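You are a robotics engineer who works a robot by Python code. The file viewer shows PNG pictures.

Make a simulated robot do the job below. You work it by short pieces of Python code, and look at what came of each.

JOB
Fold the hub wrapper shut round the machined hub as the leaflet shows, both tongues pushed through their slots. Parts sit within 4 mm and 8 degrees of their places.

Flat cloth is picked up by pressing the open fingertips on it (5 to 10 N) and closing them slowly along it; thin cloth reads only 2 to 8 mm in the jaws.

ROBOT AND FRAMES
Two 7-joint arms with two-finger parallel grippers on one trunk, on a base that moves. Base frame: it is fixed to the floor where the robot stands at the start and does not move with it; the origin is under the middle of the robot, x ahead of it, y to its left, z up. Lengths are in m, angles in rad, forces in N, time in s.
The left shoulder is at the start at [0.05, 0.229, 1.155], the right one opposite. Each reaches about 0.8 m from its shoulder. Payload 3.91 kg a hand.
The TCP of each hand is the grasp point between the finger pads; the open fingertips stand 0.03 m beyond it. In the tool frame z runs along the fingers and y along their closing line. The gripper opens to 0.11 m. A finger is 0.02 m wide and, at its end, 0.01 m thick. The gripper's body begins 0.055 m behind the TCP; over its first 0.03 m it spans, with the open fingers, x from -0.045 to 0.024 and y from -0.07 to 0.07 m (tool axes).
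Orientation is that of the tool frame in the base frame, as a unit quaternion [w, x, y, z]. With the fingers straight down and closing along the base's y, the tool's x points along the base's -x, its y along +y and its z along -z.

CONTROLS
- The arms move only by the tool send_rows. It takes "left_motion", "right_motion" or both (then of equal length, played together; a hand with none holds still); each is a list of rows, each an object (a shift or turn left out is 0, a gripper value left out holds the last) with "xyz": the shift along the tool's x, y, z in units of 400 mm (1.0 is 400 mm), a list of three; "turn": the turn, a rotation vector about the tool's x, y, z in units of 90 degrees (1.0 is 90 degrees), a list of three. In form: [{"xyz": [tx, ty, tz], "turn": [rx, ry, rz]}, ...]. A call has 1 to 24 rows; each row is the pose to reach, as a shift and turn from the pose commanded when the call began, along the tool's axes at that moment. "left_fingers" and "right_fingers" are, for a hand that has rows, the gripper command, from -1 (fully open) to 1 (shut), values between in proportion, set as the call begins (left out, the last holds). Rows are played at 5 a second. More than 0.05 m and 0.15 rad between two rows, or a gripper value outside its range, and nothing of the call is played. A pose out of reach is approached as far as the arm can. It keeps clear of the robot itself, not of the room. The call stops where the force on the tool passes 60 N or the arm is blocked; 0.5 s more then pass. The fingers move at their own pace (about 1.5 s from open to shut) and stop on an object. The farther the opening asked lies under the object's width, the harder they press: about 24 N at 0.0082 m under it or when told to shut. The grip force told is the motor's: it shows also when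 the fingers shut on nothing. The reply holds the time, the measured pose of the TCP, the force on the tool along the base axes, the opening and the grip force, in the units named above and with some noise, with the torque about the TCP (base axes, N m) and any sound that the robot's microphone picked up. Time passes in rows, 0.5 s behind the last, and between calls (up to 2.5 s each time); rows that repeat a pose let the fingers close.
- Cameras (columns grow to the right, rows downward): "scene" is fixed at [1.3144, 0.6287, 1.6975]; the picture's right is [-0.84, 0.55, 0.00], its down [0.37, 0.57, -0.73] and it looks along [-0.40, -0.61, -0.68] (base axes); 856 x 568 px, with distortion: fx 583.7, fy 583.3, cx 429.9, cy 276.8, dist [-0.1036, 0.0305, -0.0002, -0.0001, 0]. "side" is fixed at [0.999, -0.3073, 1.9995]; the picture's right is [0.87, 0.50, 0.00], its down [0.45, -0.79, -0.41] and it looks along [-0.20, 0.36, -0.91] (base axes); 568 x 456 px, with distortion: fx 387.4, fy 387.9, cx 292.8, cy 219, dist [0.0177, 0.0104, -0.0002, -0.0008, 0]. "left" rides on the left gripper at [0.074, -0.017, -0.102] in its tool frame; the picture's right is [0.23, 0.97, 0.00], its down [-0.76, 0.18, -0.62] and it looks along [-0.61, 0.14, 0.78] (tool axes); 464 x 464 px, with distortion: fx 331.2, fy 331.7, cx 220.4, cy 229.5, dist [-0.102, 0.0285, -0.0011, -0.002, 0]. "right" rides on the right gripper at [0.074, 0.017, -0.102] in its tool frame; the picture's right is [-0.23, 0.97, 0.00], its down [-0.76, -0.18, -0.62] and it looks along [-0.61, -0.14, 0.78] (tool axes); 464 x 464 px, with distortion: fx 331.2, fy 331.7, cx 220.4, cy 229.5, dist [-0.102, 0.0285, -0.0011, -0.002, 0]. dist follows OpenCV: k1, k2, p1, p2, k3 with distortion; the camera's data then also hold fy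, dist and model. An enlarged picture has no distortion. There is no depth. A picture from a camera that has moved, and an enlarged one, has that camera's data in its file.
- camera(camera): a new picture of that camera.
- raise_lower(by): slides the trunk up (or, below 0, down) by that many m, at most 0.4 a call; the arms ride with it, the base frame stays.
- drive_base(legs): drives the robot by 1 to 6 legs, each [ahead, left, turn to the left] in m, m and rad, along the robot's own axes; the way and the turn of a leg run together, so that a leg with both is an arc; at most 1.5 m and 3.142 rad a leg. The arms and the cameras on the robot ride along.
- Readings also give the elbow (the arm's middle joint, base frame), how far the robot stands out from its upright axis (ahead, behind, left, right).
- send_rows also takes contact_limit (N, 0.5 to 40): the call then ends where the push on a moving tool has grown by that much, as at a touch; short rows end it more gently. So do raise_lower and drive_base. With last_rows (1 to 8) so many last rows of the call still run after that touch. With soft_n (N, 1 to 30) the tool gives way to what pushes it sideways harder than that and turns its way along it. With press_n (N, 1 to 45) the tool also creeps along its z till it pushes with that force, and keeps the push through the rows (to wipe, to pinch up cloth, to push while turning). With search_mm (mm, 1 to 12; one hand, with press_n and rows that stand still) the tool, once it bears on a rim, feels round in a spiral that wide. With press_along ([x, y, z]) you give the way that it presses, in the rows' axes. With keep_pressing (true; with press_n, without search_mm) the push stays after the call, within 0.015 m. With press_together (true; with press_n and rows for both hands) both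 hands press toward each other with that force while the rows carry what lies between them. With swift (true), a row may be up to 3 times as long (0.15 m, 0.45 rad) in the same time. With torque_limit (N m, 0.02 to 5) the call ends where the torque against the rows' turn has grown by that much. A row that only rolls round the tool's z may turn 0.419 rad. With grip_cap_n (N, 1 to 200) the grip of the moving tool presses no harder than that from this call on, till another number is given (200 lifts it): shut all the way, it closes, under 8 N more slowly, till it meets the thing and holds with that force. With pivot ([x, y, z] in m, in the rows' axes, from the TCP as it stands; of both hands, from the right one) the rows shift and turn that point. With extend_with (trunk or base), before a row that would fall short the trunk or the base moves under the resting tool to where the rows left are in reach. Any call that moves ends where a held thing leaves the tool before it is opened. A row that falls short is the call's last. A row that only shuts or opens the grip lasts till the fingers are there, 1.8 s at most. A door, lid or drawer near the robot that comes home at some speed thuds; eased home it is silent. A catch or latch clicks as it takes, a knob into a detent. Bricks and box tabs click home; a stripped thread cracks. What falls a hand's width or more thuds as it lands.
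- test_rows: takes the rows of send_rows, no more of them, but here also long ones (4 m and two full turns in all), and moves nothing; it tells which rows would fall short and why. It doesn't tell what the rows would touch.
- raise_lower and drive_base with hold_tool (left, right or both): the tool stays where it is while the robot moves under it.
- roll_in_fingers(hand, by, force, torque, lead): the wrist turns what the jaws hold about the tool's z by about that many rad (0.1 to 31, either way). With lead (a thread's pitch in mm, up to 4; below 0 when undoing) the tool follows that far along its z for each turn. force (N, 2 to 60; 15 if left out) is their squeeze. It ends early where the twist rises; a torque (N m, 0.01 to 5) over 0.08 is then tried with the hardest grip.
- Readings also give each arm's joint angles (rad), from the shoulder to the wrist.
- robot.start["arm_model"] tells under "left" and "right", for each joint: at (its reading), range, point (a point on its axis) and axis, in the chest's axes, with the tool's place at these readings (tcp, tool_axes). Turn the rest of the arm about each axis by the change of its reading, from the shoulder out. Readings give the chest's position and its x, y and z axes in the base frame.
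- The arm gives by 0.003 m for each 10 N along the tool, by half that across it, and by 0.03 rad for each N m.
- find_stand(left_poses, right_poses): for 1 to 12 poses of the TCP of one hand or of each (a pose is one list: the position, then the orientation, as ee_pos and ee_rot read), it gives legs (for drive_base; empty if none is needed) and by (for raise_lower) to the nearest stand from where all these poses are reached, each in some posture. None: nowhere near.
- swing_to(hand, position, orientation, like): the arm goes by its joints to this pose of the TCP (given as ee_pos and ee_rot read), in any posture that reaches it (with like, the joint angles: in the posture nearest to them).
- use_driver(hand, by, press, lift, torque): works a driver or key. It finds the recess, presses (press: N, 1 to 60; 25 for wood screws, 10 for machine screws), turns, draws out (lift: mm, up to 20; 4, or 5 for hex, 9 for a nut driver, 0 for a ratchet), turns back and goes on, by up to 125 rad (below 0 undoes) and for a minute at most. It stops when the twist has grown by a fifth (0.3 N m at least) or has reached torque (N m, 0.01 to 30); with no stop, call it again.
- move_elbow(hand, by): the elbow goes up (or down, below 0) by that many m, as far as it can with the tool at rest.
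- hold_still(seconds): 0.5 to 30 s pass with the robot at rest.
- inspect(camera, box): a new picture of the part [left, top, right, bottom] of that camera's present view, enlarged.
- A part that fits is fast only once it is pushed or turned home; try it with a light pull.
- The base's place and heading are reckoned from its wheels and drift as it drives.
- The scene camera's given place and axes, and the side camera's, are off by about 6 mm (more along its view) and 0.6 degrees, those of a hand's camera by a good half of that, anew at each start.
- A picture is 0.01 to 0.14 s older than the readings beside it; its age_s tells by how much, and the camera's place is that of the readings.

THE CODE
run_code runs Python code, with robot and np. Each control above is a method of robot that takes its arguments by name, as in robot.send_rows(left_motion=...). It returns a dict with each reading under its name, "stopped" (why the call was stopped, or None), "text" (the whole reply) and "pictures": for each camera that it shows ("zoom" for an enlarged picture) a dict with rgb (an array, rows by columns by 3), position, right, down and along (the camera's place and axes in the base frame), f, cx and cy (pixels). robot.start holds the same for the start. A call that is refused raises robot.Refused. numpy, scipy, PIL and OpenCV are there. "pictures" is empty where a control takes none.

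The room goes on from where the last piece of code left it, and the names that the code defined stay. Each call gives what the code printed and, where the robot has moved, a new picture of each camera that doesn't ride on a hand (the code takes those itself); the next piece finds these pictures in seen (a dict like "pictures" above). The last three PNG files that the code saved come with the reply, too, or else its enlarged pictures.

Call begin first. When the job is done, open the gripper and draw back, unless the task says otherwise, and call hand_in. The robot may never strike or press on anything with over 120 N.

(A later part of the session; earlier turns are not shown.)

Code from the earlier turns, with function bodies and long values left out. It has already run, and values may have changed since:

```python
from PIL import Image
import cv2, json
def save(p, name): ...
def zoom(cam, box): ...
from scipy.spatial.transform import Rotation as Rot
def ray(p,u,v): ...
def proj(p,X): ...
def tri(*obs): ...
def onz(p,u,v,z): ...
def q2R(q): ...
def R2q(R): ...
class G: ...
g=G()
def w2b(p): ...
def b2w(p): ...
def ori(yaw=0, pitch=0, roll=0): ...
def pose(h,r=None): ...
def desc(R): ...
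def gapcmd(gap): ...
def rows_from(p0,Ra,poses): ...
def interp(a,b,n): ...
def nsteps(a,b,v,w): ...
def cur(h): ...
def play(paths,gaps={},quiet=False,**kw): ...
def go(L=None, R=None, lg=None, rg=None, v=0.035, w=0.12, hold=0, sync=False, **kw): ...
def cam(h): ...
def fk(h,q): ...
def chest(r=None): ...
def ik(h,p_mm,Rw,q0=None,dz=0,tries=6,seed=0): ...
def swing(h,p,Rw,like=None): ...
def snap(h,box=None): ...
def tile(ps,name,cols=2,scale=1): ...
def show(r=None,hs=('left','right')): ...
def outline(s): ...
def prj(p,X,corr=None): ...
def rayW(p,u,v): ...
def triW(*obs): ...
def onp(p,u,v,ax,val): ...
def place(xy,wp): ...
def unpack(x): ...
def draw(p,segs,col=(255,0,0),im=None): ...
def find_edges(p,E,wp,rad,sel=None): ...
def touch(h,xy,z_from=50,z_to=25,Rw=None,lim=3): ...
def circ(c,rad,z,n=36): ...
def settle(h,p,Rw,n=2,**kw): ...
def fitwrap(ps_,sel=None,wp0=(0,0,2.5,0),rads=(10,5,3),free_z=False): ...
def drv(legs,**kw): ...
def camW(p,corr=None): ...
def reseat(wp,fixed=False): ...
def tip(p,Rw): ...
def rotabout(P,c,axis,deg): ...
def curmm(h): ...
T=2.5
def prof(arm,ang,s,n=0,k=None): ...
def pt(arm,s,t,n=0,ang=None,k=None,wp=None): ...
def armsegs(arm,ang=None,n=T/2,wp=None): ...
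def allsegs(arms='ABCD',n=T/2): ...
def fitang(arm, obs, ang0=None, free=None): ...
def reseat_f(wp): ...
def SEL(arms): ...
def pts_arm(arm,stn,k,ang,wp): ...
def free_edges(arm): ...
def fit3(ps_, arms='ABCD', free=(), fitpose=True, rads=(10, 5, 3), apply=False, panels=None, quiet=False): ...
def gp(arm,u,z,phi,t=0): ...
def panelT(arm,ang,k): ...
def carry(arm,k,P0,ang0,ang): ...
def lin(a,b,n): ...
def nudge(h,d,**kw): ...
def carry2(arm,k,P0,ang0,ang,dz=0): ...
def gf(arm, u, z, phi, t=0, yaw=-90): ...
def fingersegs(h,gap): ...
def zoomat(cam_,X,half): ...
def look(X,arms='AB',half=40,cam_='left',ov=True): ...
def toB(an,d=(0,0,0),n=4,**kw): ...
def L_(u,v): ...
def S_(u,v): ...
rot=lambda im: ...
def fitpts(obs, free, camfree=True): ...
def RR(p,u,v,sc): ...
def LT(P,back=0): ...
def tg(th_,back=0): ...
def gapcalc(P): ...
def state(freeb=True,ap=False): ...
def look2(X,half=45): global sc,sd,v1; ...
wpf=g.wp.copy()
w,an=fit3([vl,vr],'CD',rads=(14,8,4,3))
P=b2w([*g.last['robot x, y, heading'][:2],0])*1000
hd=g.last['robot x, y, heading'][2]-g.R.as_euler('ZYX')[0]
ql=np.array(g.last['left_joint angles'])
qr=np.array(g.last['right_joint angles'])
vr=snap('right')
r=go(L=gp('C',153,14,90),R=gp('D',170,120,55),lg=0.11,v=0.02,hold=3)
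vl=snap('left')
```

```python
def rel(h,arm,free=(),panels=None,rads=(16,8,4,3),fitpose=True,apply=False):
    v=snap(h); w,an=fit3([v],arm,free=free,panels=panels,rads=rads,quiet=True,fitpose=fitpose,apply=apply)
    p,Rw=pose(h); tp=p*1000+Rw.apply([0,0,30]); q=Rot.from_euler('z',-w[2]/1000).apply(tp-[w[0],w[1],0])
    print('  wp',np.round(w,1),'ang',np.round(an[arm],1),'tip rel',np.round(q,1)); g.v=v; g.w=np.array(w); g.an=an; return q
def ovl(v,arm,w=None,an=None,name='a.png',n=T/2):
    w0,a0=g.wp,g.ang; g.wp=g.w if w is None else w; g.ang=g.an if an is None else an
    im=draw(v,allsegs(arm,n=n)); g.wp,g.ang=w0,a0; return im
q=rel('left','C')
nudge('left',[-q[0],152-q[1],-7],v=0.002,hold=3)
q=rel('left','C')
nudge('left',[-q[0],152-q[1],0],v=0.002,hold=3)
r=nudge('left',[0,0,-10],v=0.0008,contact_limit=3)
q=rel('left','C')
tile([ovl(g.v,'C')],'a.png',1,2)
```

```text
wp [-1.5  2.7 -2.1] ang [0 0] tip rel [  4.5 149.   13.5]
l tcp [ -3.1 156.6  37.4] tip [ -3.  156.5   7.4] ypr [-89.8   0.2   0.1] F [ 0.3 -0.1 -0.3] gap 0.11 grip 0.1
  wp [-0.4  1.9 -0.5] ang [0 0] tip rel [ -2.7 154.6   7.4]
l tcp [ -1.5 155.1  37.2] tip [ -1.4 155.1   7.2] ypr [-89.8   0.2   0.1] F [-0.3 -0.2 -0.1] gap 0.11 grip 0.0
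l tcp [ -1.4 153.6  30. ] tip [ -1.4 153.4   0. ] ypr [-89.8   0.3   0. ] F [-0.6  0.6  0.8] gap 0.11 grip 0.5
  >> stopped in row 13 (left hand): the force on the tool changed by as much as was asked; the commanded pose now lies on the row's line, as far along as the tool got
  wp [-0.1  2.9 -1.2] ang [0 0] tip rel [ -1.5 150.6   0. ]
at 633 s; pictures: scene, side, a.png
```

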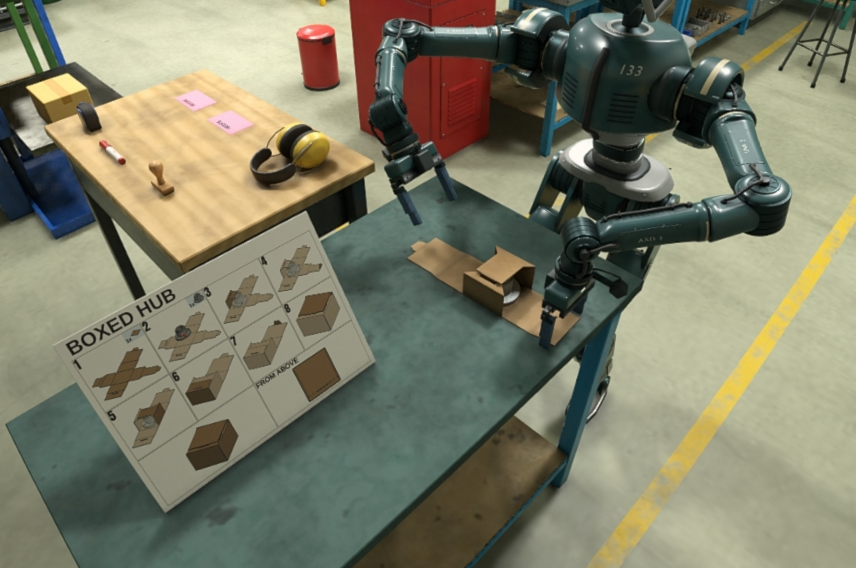

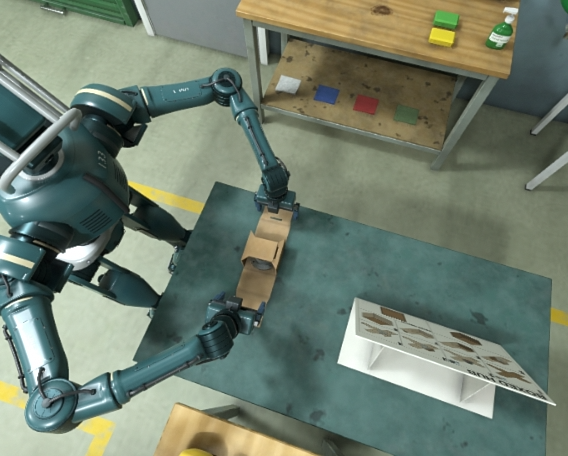

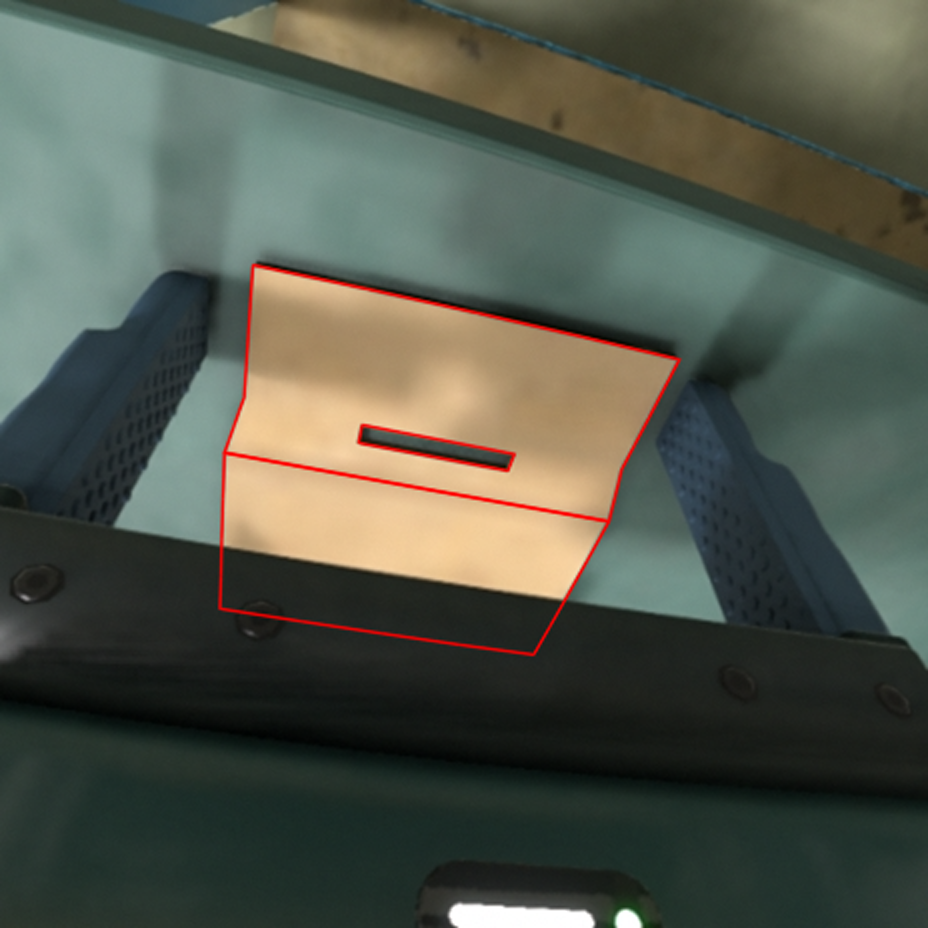

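```python
def carryw(arm,k,P0,a0,a,wp):
    Rz=Rot.from_euler('z',wp[2]/1000); o=np.array([wp[0],wp[1],0])
    p,Rw=carry(arm,k,(Rz.inv().apply(np.array(P0[0])-o),Rz.inv()*P0[1]),a0,a)
    return Rz.apply(p)+o, Rz*Rw
class Grip:
    def __init__(s,h,arm,k,ang,wp):
        s.h,s.arm,s.k,s.a0,s.wp=h,arm,k,list(ang),np.array(wp,float); s.P=curmm(h); s.a=list(ang); s.d=np.zeros(3)
    def path(s,an,d=None,n=4):
        d=s.d if d is None else np.array(d,float); L=[]
        for i,a_ in enumerate(lin(s.a,an,n)):
            p,Rw=carryw(s.arm,s.k,s.P,s.a0,a_,s.wp); L.append((p+s.d+(d-s.d)*(i+1)/n,Rw))
        s.a=list(an); s.d=d; g.ang[s.arm]=list(an); return L
    def to(s,an,d=None,n=4,hold=3,**kw):
        return go(**{'L' if s.h=='left' else 'R':s.path(an,d,n)},hold=hold,**kw)
nudge('left',[0,0,-0.3],v=0.0008,hold=1)
r=go(L=(None,None),lg=0.0,hold=9,grip_cap_n=8)
GC=Grip('left','C',1,[0,0],[-0.6,2.3,0])
r=GC.to([6,0],n=4)
r=GC.to([20,0],n=7)
q=rel('left','C',free=[('C',0),('C',1)],fitpose=False)
sc=snap('scene',[440,200,620,380])
tile([ovl(g.v,'C'),sc['rgb']],'a.png',2,1.4)
```

```text
l tcp [ -1.5 153.6  30. ] tip [ -1.5 153.5   0. ] ypr [-89.8   0.3   0. ] F [ 0.9 -0.   2.7] gap 0.11 grip 0.1
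l tcp [ -1.4 153.5  29.8] tip [ -1.4 153.5  -0.2] ypr [-90.2  -0.    0. ] F [0.1 0.  1.2] gap 0.0943 grip 6.9
l tcp [ -1.8 150.1  38.9] tip [ -1.8 153.2   9.1] ypr [-90.1  -6.1  -0. ] F [ 0.   2.5 -0.6] gap 0.0943 grip 6.3
l tcp [ -1.5 139.   61.1] tip [ -1.5 149.3  32.9] ypr [-90. -20.   0.] F [ 0.2  1.1 -0.9] gap 0.0943 grip 6.7
  wp [-0. -0.  0.] ang [13.6  8.1] tip rel [ -1.5 149.3  32.9]
at 641 s; pictures: scene, side
```

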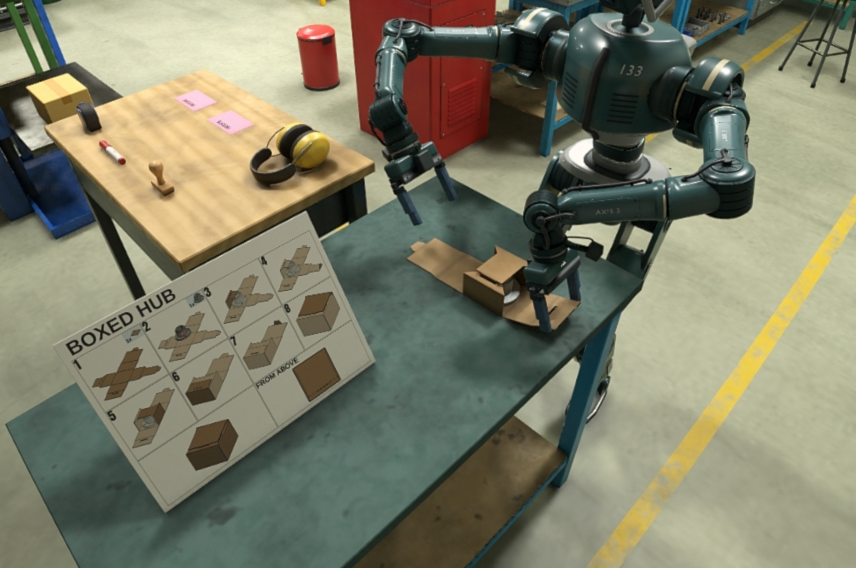

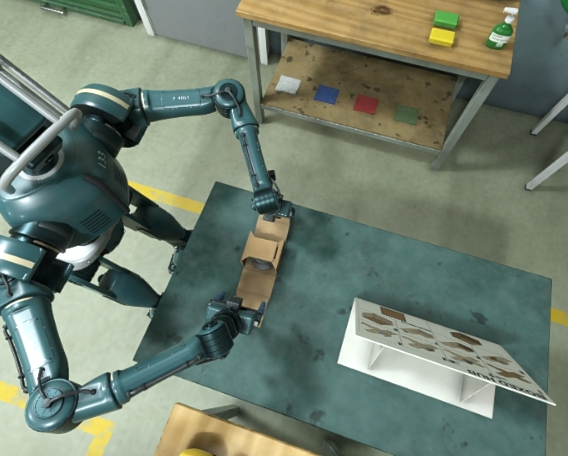

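```python
vr=snap('right'); sc=snap('scene',[440,200,620,380])
print(np.asarray(ovl(g.v,'C')).shape, sc['rgb'].shape)
tile([ovl(g.v,'C'),draw(sc,allsegs('C'))],'c.png',2,1.4)
```

```text
(464, 464, 3) (569, 856, 3)
at 641 s; pictures: none, as the robot has not moved
```

```python
def row(ims,name='a.png',H=760):
    out=[]
    for i in ims:
        i=np.asarray(i['rgb'] if isinstance(i,dict) else i).astype(np.uint8); out.append(cv2.resize(np.ascontiguousarray(i),(int(i.shape[1]*H/i.shape[0]),H),interpolation=cv2.INTER_CUBIC))
    o=np.hstack(out)
    if o.shape[1]>1950: s_=1950/o.shape[1]; o=cv2.resize(o,None,fx=s_,fy=s_,interpolation=cv2.INTER_AREA)
    Image.fromarray(o).save(name)
row([ovl(g.v,'C'),draw(sc,allsegs('C'))])
```

```text
at 641 s; pictures: a.png
```

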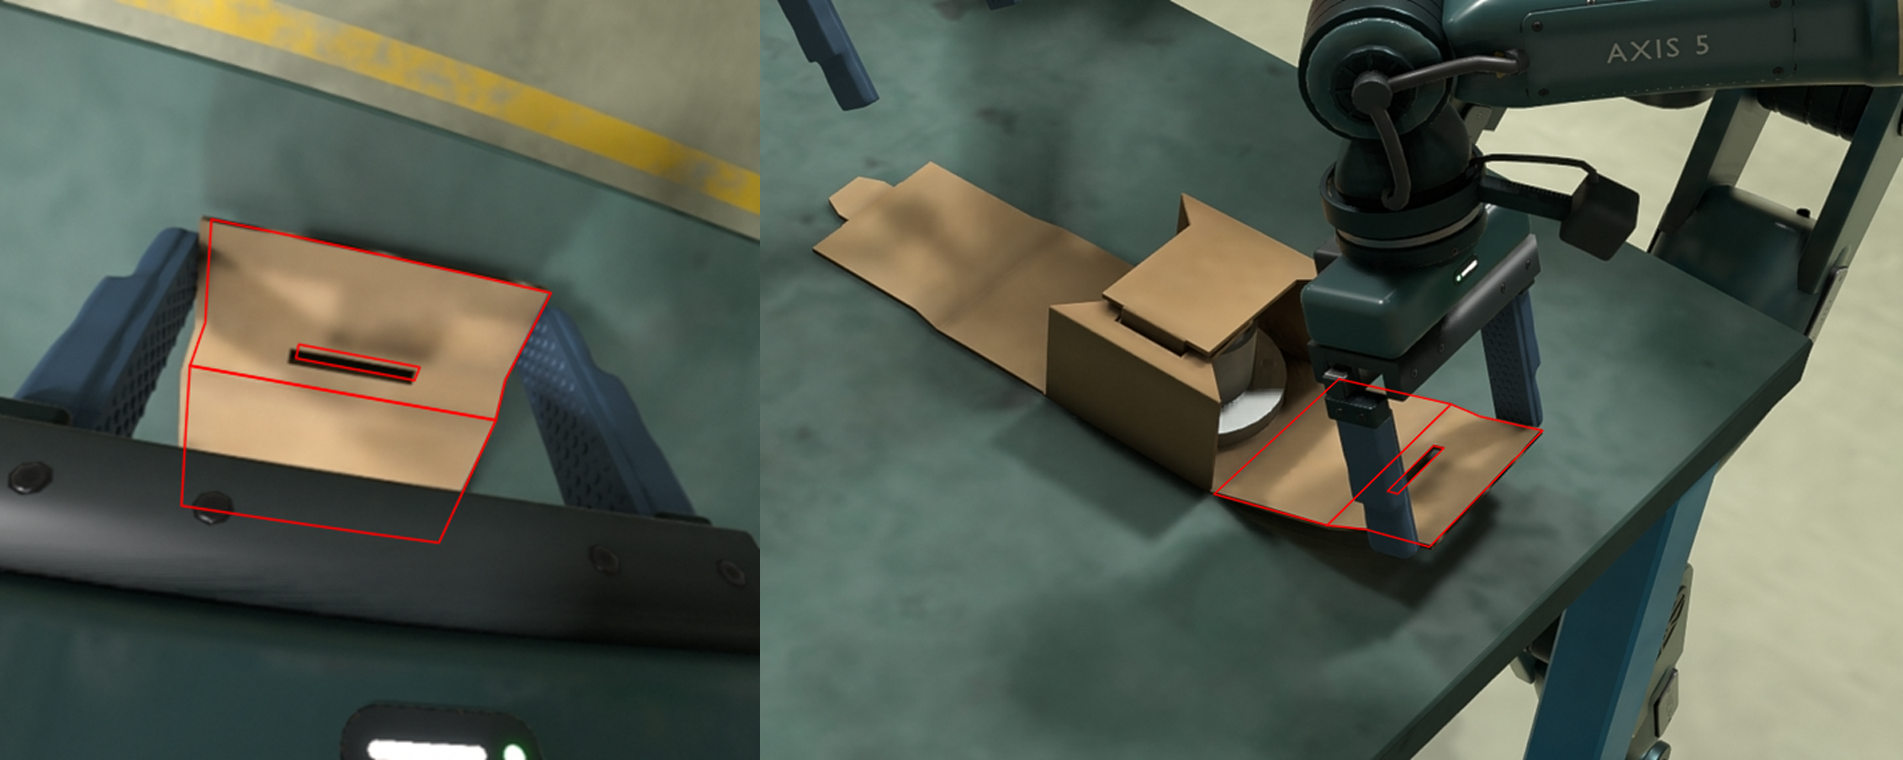

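```python
r=go(R=gp('D',260,110,45),v=0.025,hold=1)
r=GC.to([42,0],n=8)
sc=snap('scene',[440,190,620,370])
r=GC.to([55,0],n=6)
q=rel('left','C',free=[('C',0),('C',1)],fitpose=False)
sc2=snap('scene',[440,190,620,370])
row([ovl(g.v,'C'),sc2])
```

```text
r tcp [   0.8 -281.7  131.7] tip [   0.8 -260.5  110.5] ypr [89.9 45.  -0. ] F [-0.6  0.2  0.1] gap 0.1003 grip 0.1
l tcp [ -1.6 109.4  87.9] tip [ -1.6 129.5  65.7] ypr [-90.1 -42.2   0. ] F [ 0.7  1.2 -0.2] gap 0.0943 grip 5.6
l tcp [-2.8 88.2 98.5] tip [ -2.9 112.7  81.2] ypr [-89.8 -54.8   0.1] F [0.4 2.3 1.5] gap 0.0943 grip 6.2
  wp [-0. -0.  0.] ang [44.4 17. ] tip rel [ -2.9 112.7  81.2]
at 647 s; pictures: scene, side, a.png
```

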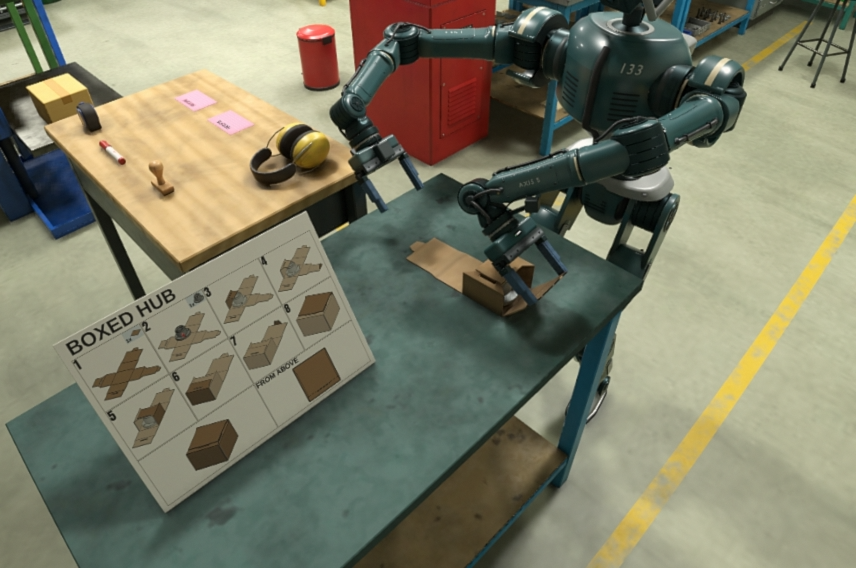

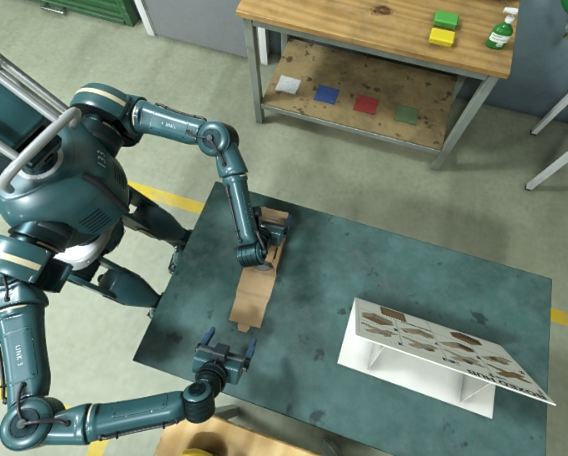

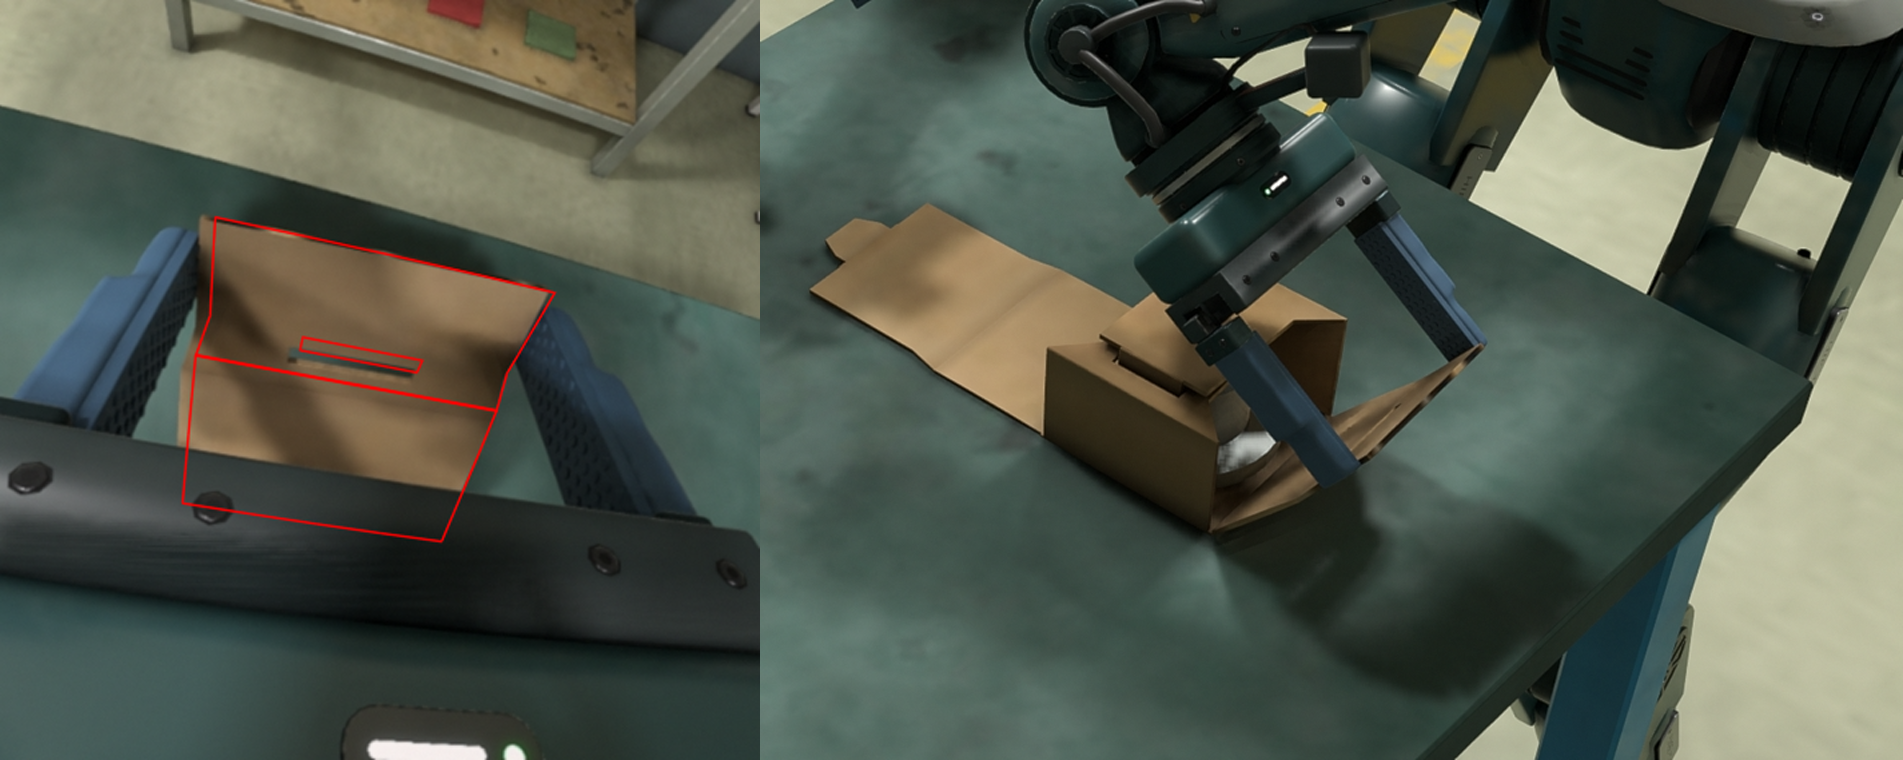

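```python
r=GC.to([27,0],n=8)
r=go(L=(None,None),lg=0.11,hold=4)
p,Rw=curmm('left')
r=go(L=[(p-Rw.apply([0,0,25]),Rw),gp('C',165,75,60)],v=0.015,hold=3)
g.ang['C']=[22,1]
sd=snap('side',[215,180,325,345]); sc=snap('scene',[440,200,620,380])
w,an=fit3([sd,sc],'CD',free=[('C',0),('C',1)],rads=(14,8,4,3),apply=True)
g.wf=np.array(w)
q=rel('left','C')
row([ovl(g.v,'C'),ovl(sc,'CD',w,an)])
```

```text
l tcp [ -1.  128.9  70.5] tip [ -0.7 142.4  43.7] ypr [-89.9 -26.6   0.5] F [-0.2 -1.1 -1. ] gap 0.0942 grip 5.8
l tcp [ -0.9 128.8  70.3] tip [ -0.8 142.5  43.6] ypr [-90.1 -27.1   0.1] F [ 0.  -0.3  0.2] gap 0.11 grip 0.2
l tcp [  1.  179.3 101.2] tip [  1.1 164.4  75.2] ypr [-90.2  29.9   0.4] F [ 0.2 -0.1  0.1] gap 0.11 grip 0.1
fit wp [-1.1 -2.   3.8] {'C': [26.3, 0.9]} n 256 res 0.24
  wp [-1.6  2.3  1.3] ang [26.3  0.9] tip rel [  2.9 162.   75.2]
at 654 s; pictures: scene, side, a.png
```

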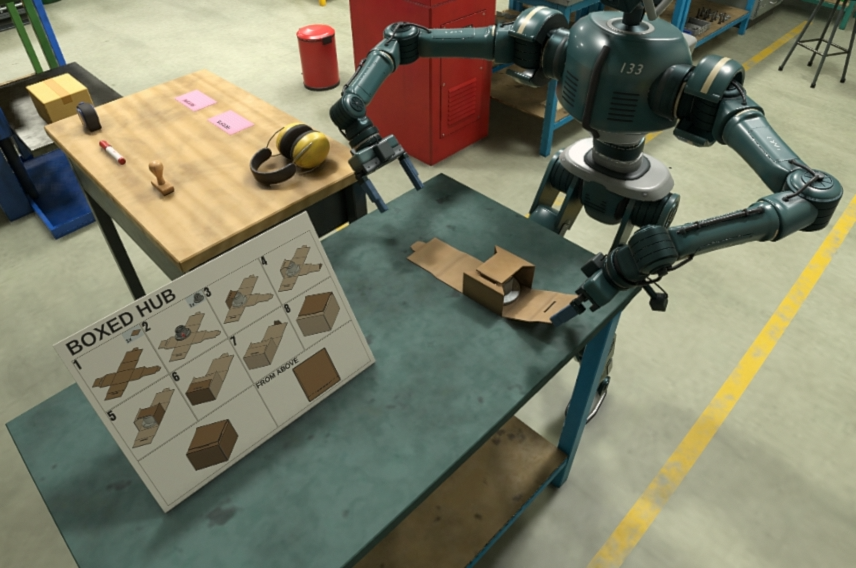

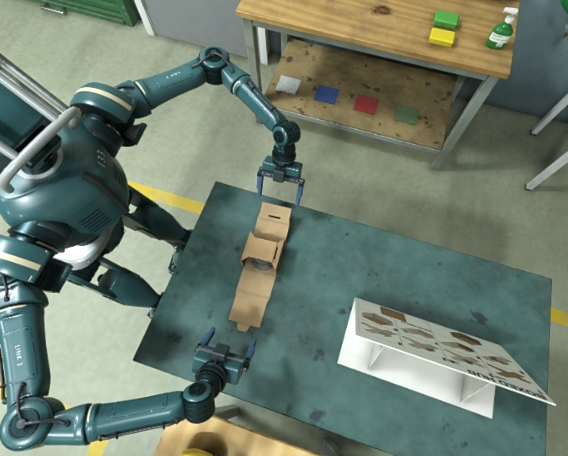

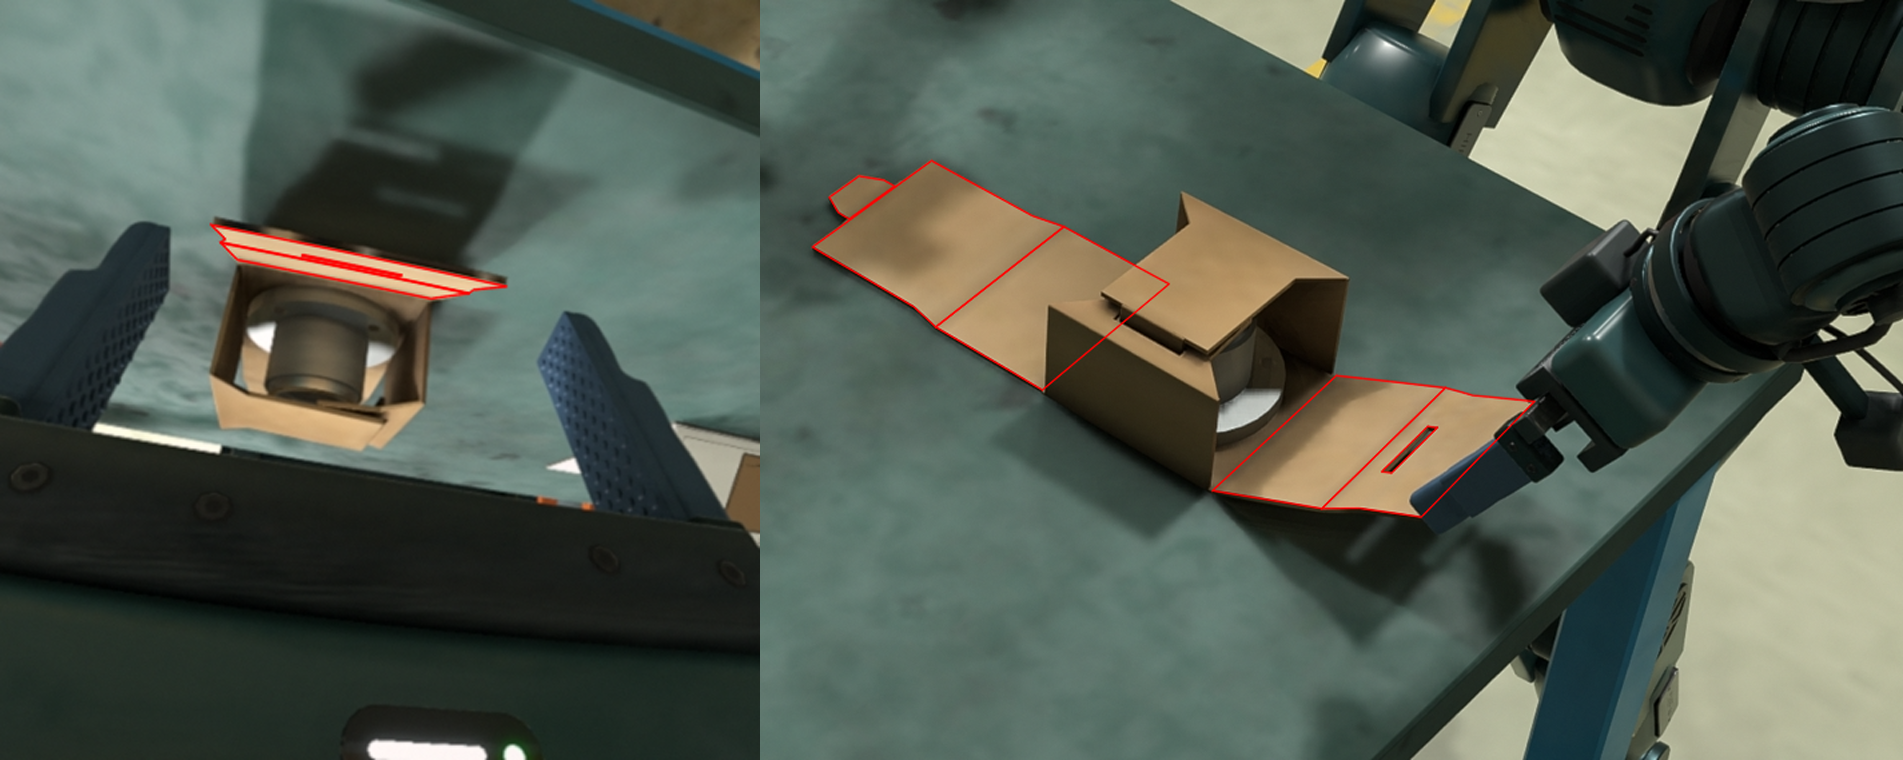

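```python
def shiftw(P,wp): 
    Rz=Rot.from_euler('z',wp[2]/1000); return Rz.apply(np.array(P[0]))+[wp[0],wp[1],0], Rz*P[1]
wL=np.array([-1.4,1.5,1.0])
u,z=prof('C',g.ang['C'],139); print(u,z)
P=shiftw(gp('C',u,z,28),wL); Pa=(P[0]-P[1].apply([0,0,45]),P[1])
r=go(L=[shiftw(gp('C',185,72,40),wL),Pa],v=0.015,hold=2)
r=go(L=P,v=0.008,hold=3,contact_limit=3)
q=rel('left','ABC',panels={'B':[0],'A':[0]}) if False else None
v=snap('left'); sd=snap('side',[235,180,315,280]); sc=snap('scene',[480,240,620,380])
row([v,sd,sc])
```

```text
129.76468801107504 40.324333782302006
l tcp [ -4.  196.1  74.1] tip [ -4.  169.6  59.9] ypr [-90.1  61.8   0.1] F [ 0.2 -0.1  0.2] gap 0.11 grip 0.1
l tcp [ -2.6 156.7  54.1] tip [ -2.6 130.3  39.9] ypr [-90.2  61.7   0.3] F [-0.2 -0.4 -0.4] gap 0.11 grip 0.1
at 658 s; pictures: scene, side, a.png
```

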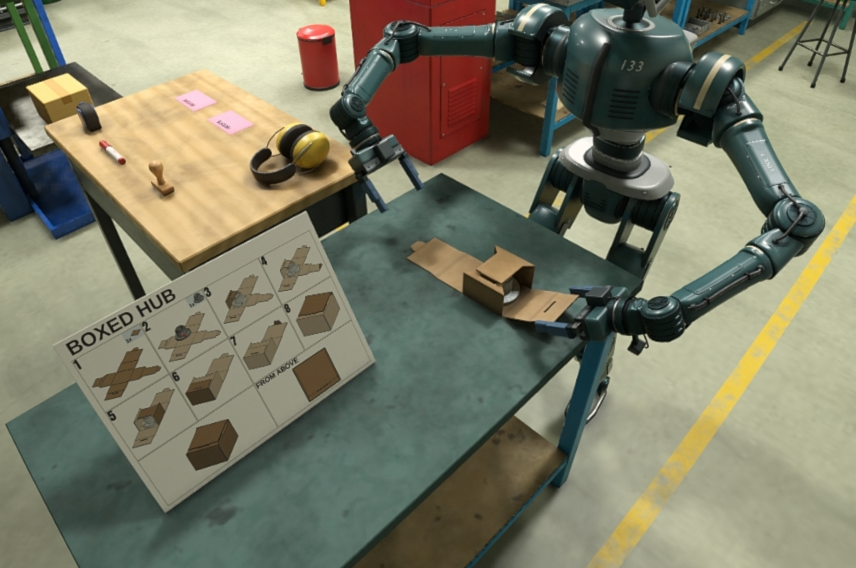

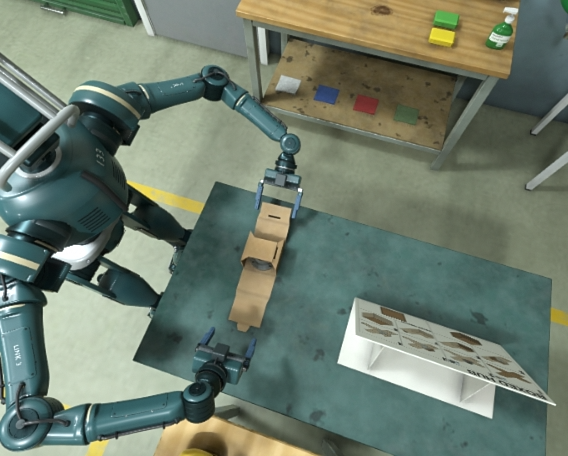

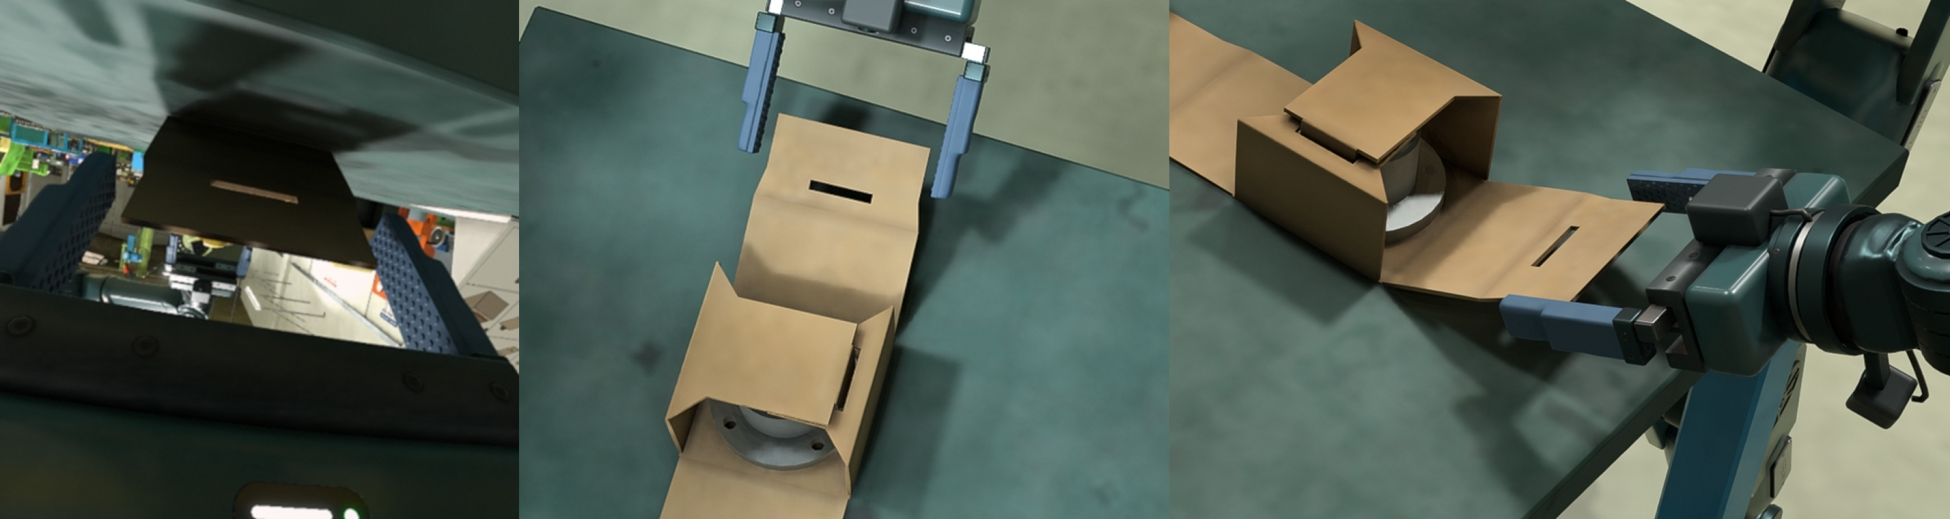

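```python
nudge('left',[0.8,0.5,0],v=0.002,hold=2)
r=go(L=(None,None),lg=0.0,hold=7,grip_cap_n=14)
GC=Grip('left','C',1,g.ang['C'],wL)
r=GC.to([22,25],n=6)
r=GC.to([15,60],n=8)
sd=snap('side',[215,180,325,345]); sc=snap('scene',[440,200,620,380])
w,an=fit3([sd,sc],'CD',free=[('C',0),('C',1)],rads=(14,8,4,3))
row([ovl(sd,'CD',w,an),ovl(sc,'CD',w,an)])
```

```text
l tcp [ -2.  158.5  53. ] tip [ -1.9 132.1  38.8] ypr [-90.2  61.7   0.3] F [ 0.3  0.1 -0. ] gap 0.11 grip 0.0
l tcp [ -2.  158.4  53. ] tip [ -2.  132.   38.8] ypr [-90.4  61.7   0.4] F [ 0.1 -0.1 -0.2] gap 0.0942 grip 13.7
l tcp [ -1.5 150.6  63.7] tip [ -1.3 130.4  41.5] ypr [-90.   42.3   0.2] F [-1.2  2.2  2.9] gap 0.0942 grip 13.6
l tcp [ -1.9 129.9  68.6] tip [ -1.8 122.7  39.5] ypr [-89.9  13.9   0.1] F [0.1 3.5 3.5] gap 0.0942 grip 13.9
fit wp [-0.8 -4.7 -0.1] {'C': [17.0, 49.0]} n 222 res 0.25
at 665 s; pictures: scene, side, a.png
```

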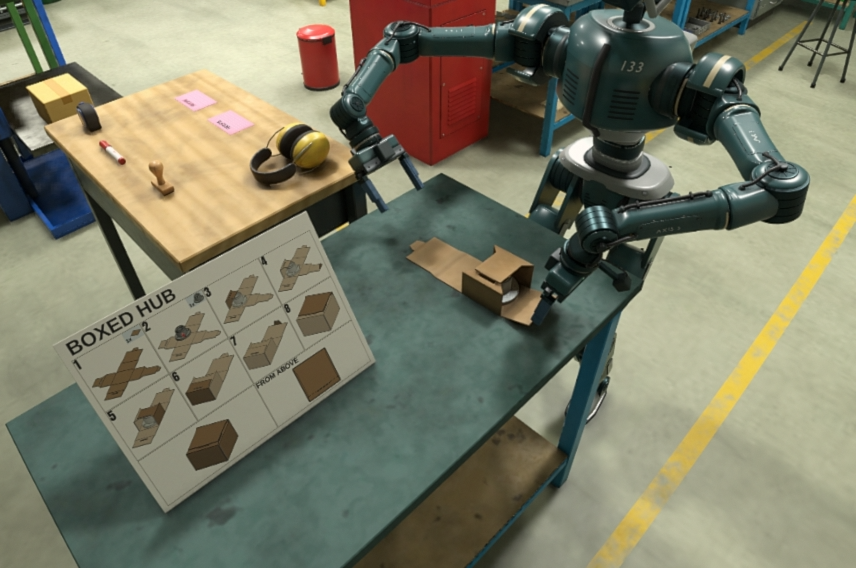

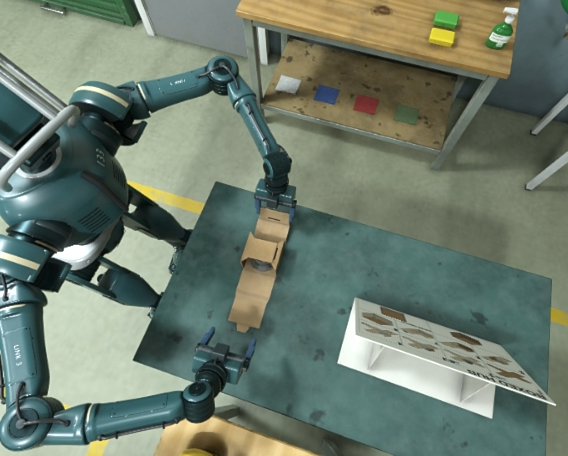

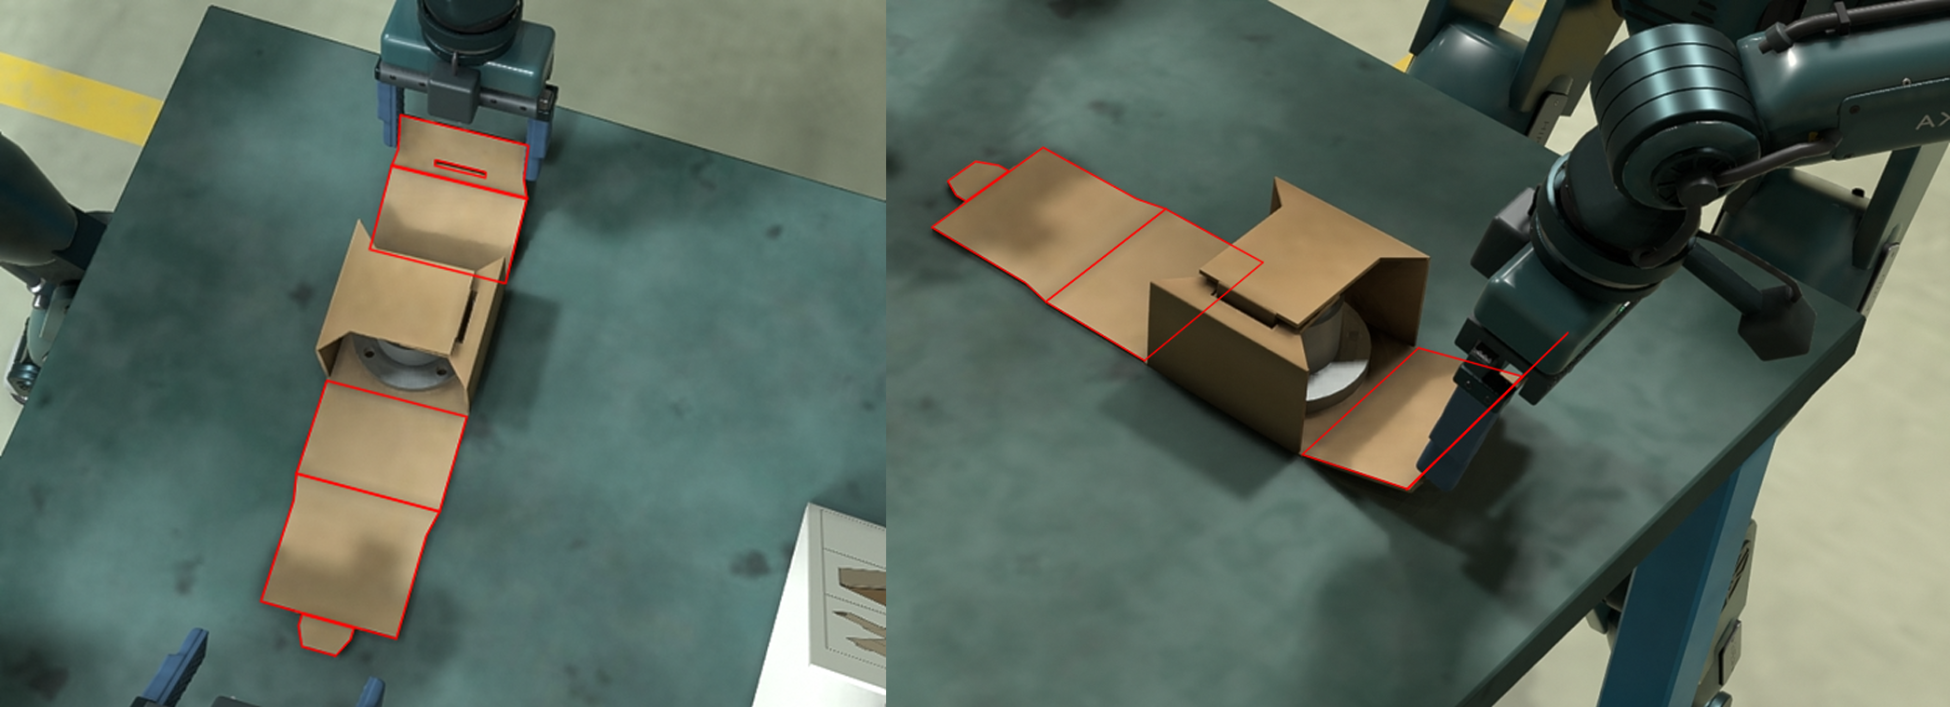

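```python
def fixfit(free,arms='CD',panels=None,apply=False,show_=True,sdb=[215,180,325,345],scb=[400,190,600,370],rads=(14,8,4,3)):
    sd=snap('side',sdb); sc=snap('scene',scb)
    w0=g.wp; g.wp=g.wf.copy()
    w,an=fit3([sd,sc],arms,free=free,rads=rads,apply=apply,panels=panels); g.wp=w0; g.wf=np.array(w)
    if show_: row([ovl(sd,arms,w,an),ovl(sc,arms,w,an)])
    return w,an
g.wf=np.array(w)
r=GC.to([13,85],d=[0,0.7,0],n=6)
r=GC.to([11,107],d=[0,0.7,0],n=6)
g.ang['C']=[13,96]
w,an=fixfit([('C',0),('C',1)])
```

```text
l tcp [ -1.  110.4  67.8] tip [ -1.  115.2  38.2] ypr [-90.   -9.2   0. ] F [-0.2  2.7  2.7] gap 0.0942 grip 13.9
l tcp [-0.9 93.  60.8] tip [ -0.9 107.7  34.6] ypr [-89.7 -29.1   0.1] F [2.  1.5 2.6] gap 0.0942 grip 14.0
fit wp [-0.9 -5.2  2. ] {'C': [8.9, 101.1]} n 201 res 0.25
at 669 s; pictures: scene, side, a.png
```

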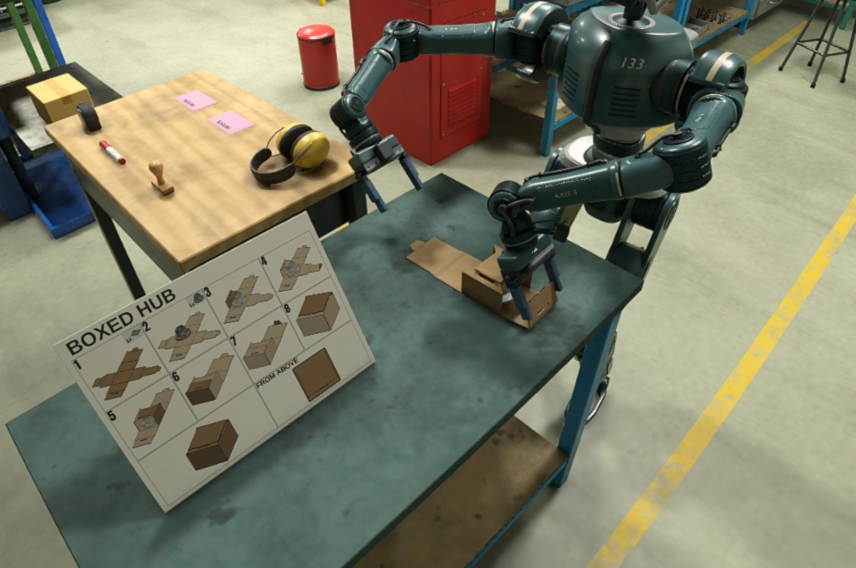

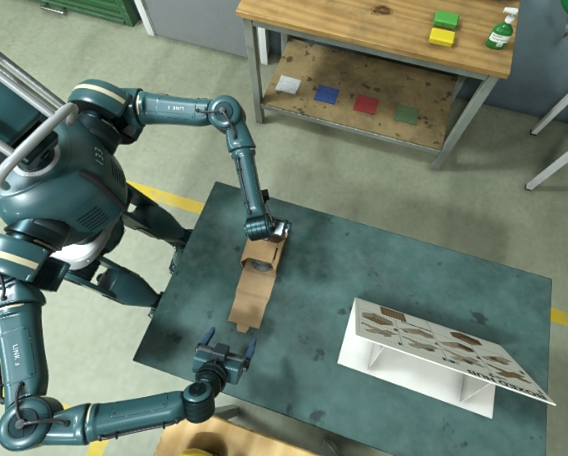

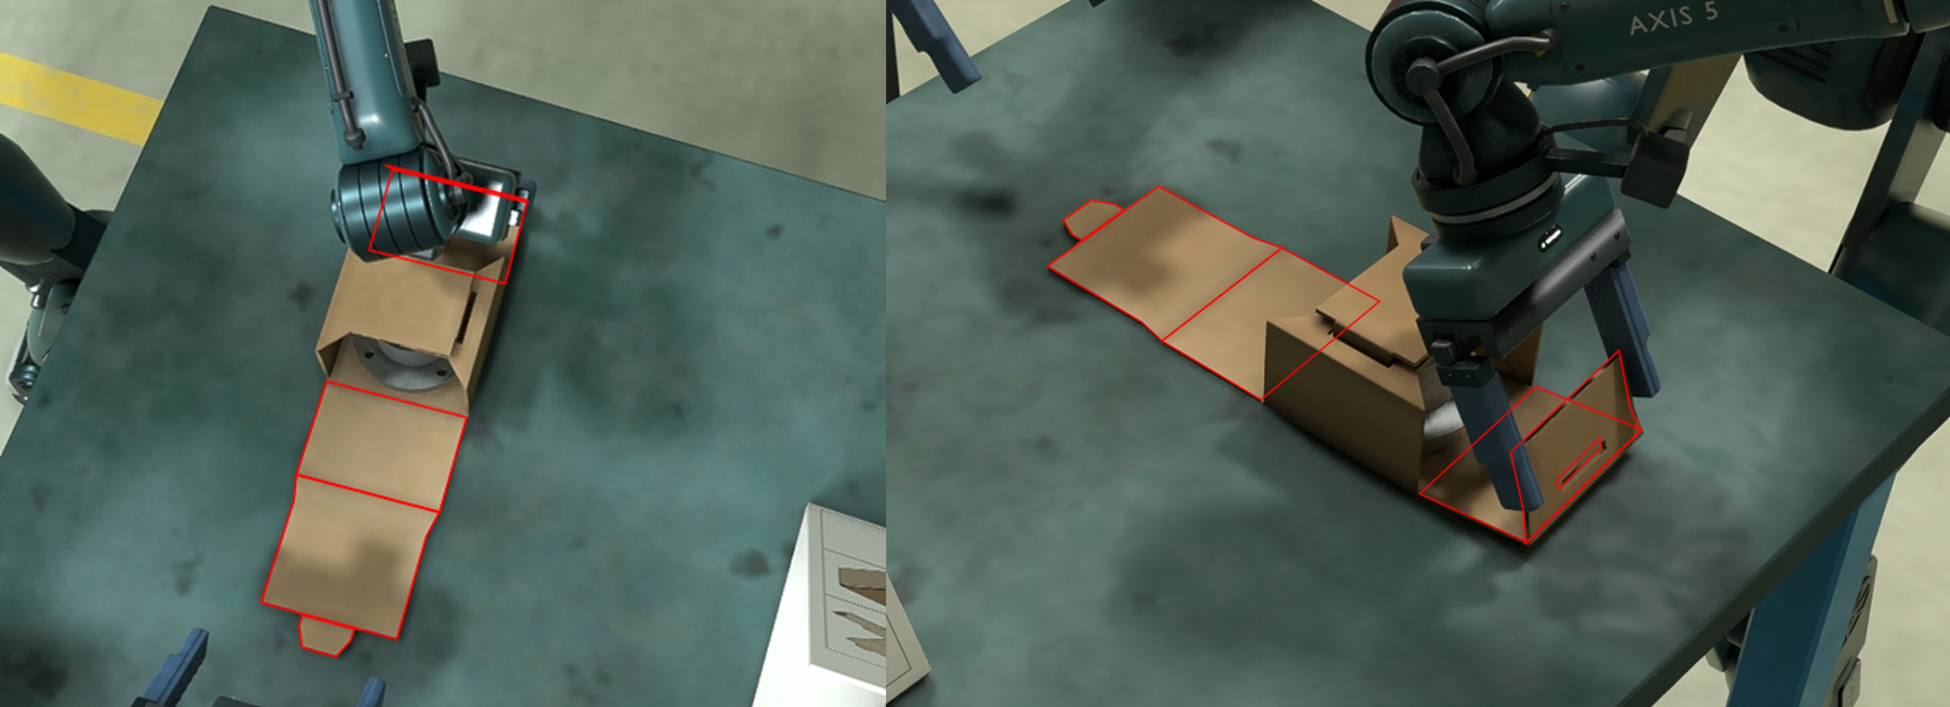

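```python
r=GC.to([22,72],d=[0,-1.5,0],n=8)
r=go(L=(None,None),lg=0.11,hold=4)
p,Rw=curmm('left')
wL=np.array([-1.2,-1.7,0.0])
r=go(L=[(p+[0,25,12],Rw),shiftw(gp('C',150,72,45),wL)],v=0.012,hold=3)
g.ang['C']=[22,66]
w,an=fixfit([('C',0),('C',1)],apply=True)
```

```text
l tcp [ -1.8 108.5  77.7] tip [ -1.7 111.1  47.8] ypr [-89.9  -5.    0.2] F [-0.3  2.8  0.9] gap 0.0942 grip 14.2
l tcp [ -1.2 107.   77.6] tip [ -1.1 109.6  47.7] ypr [-89.9  -5.    0.2] F [0.2 0.7 0.3] gap 0.1098 grip 0.1
l tcp [ -1.  169.9  92.6] tip [ -1.  148.8  71.3] ypr [-90.4  44.7   0.3] F [ 0.1  0.2 -0.1] gap 0.1098 grip 0.0
fit wp [-1.3 -6.6 -1.1] {'C': [22.6, 62.8]} n 249 res 0.24
at 676 s; pictures: scene, side, a.png
```

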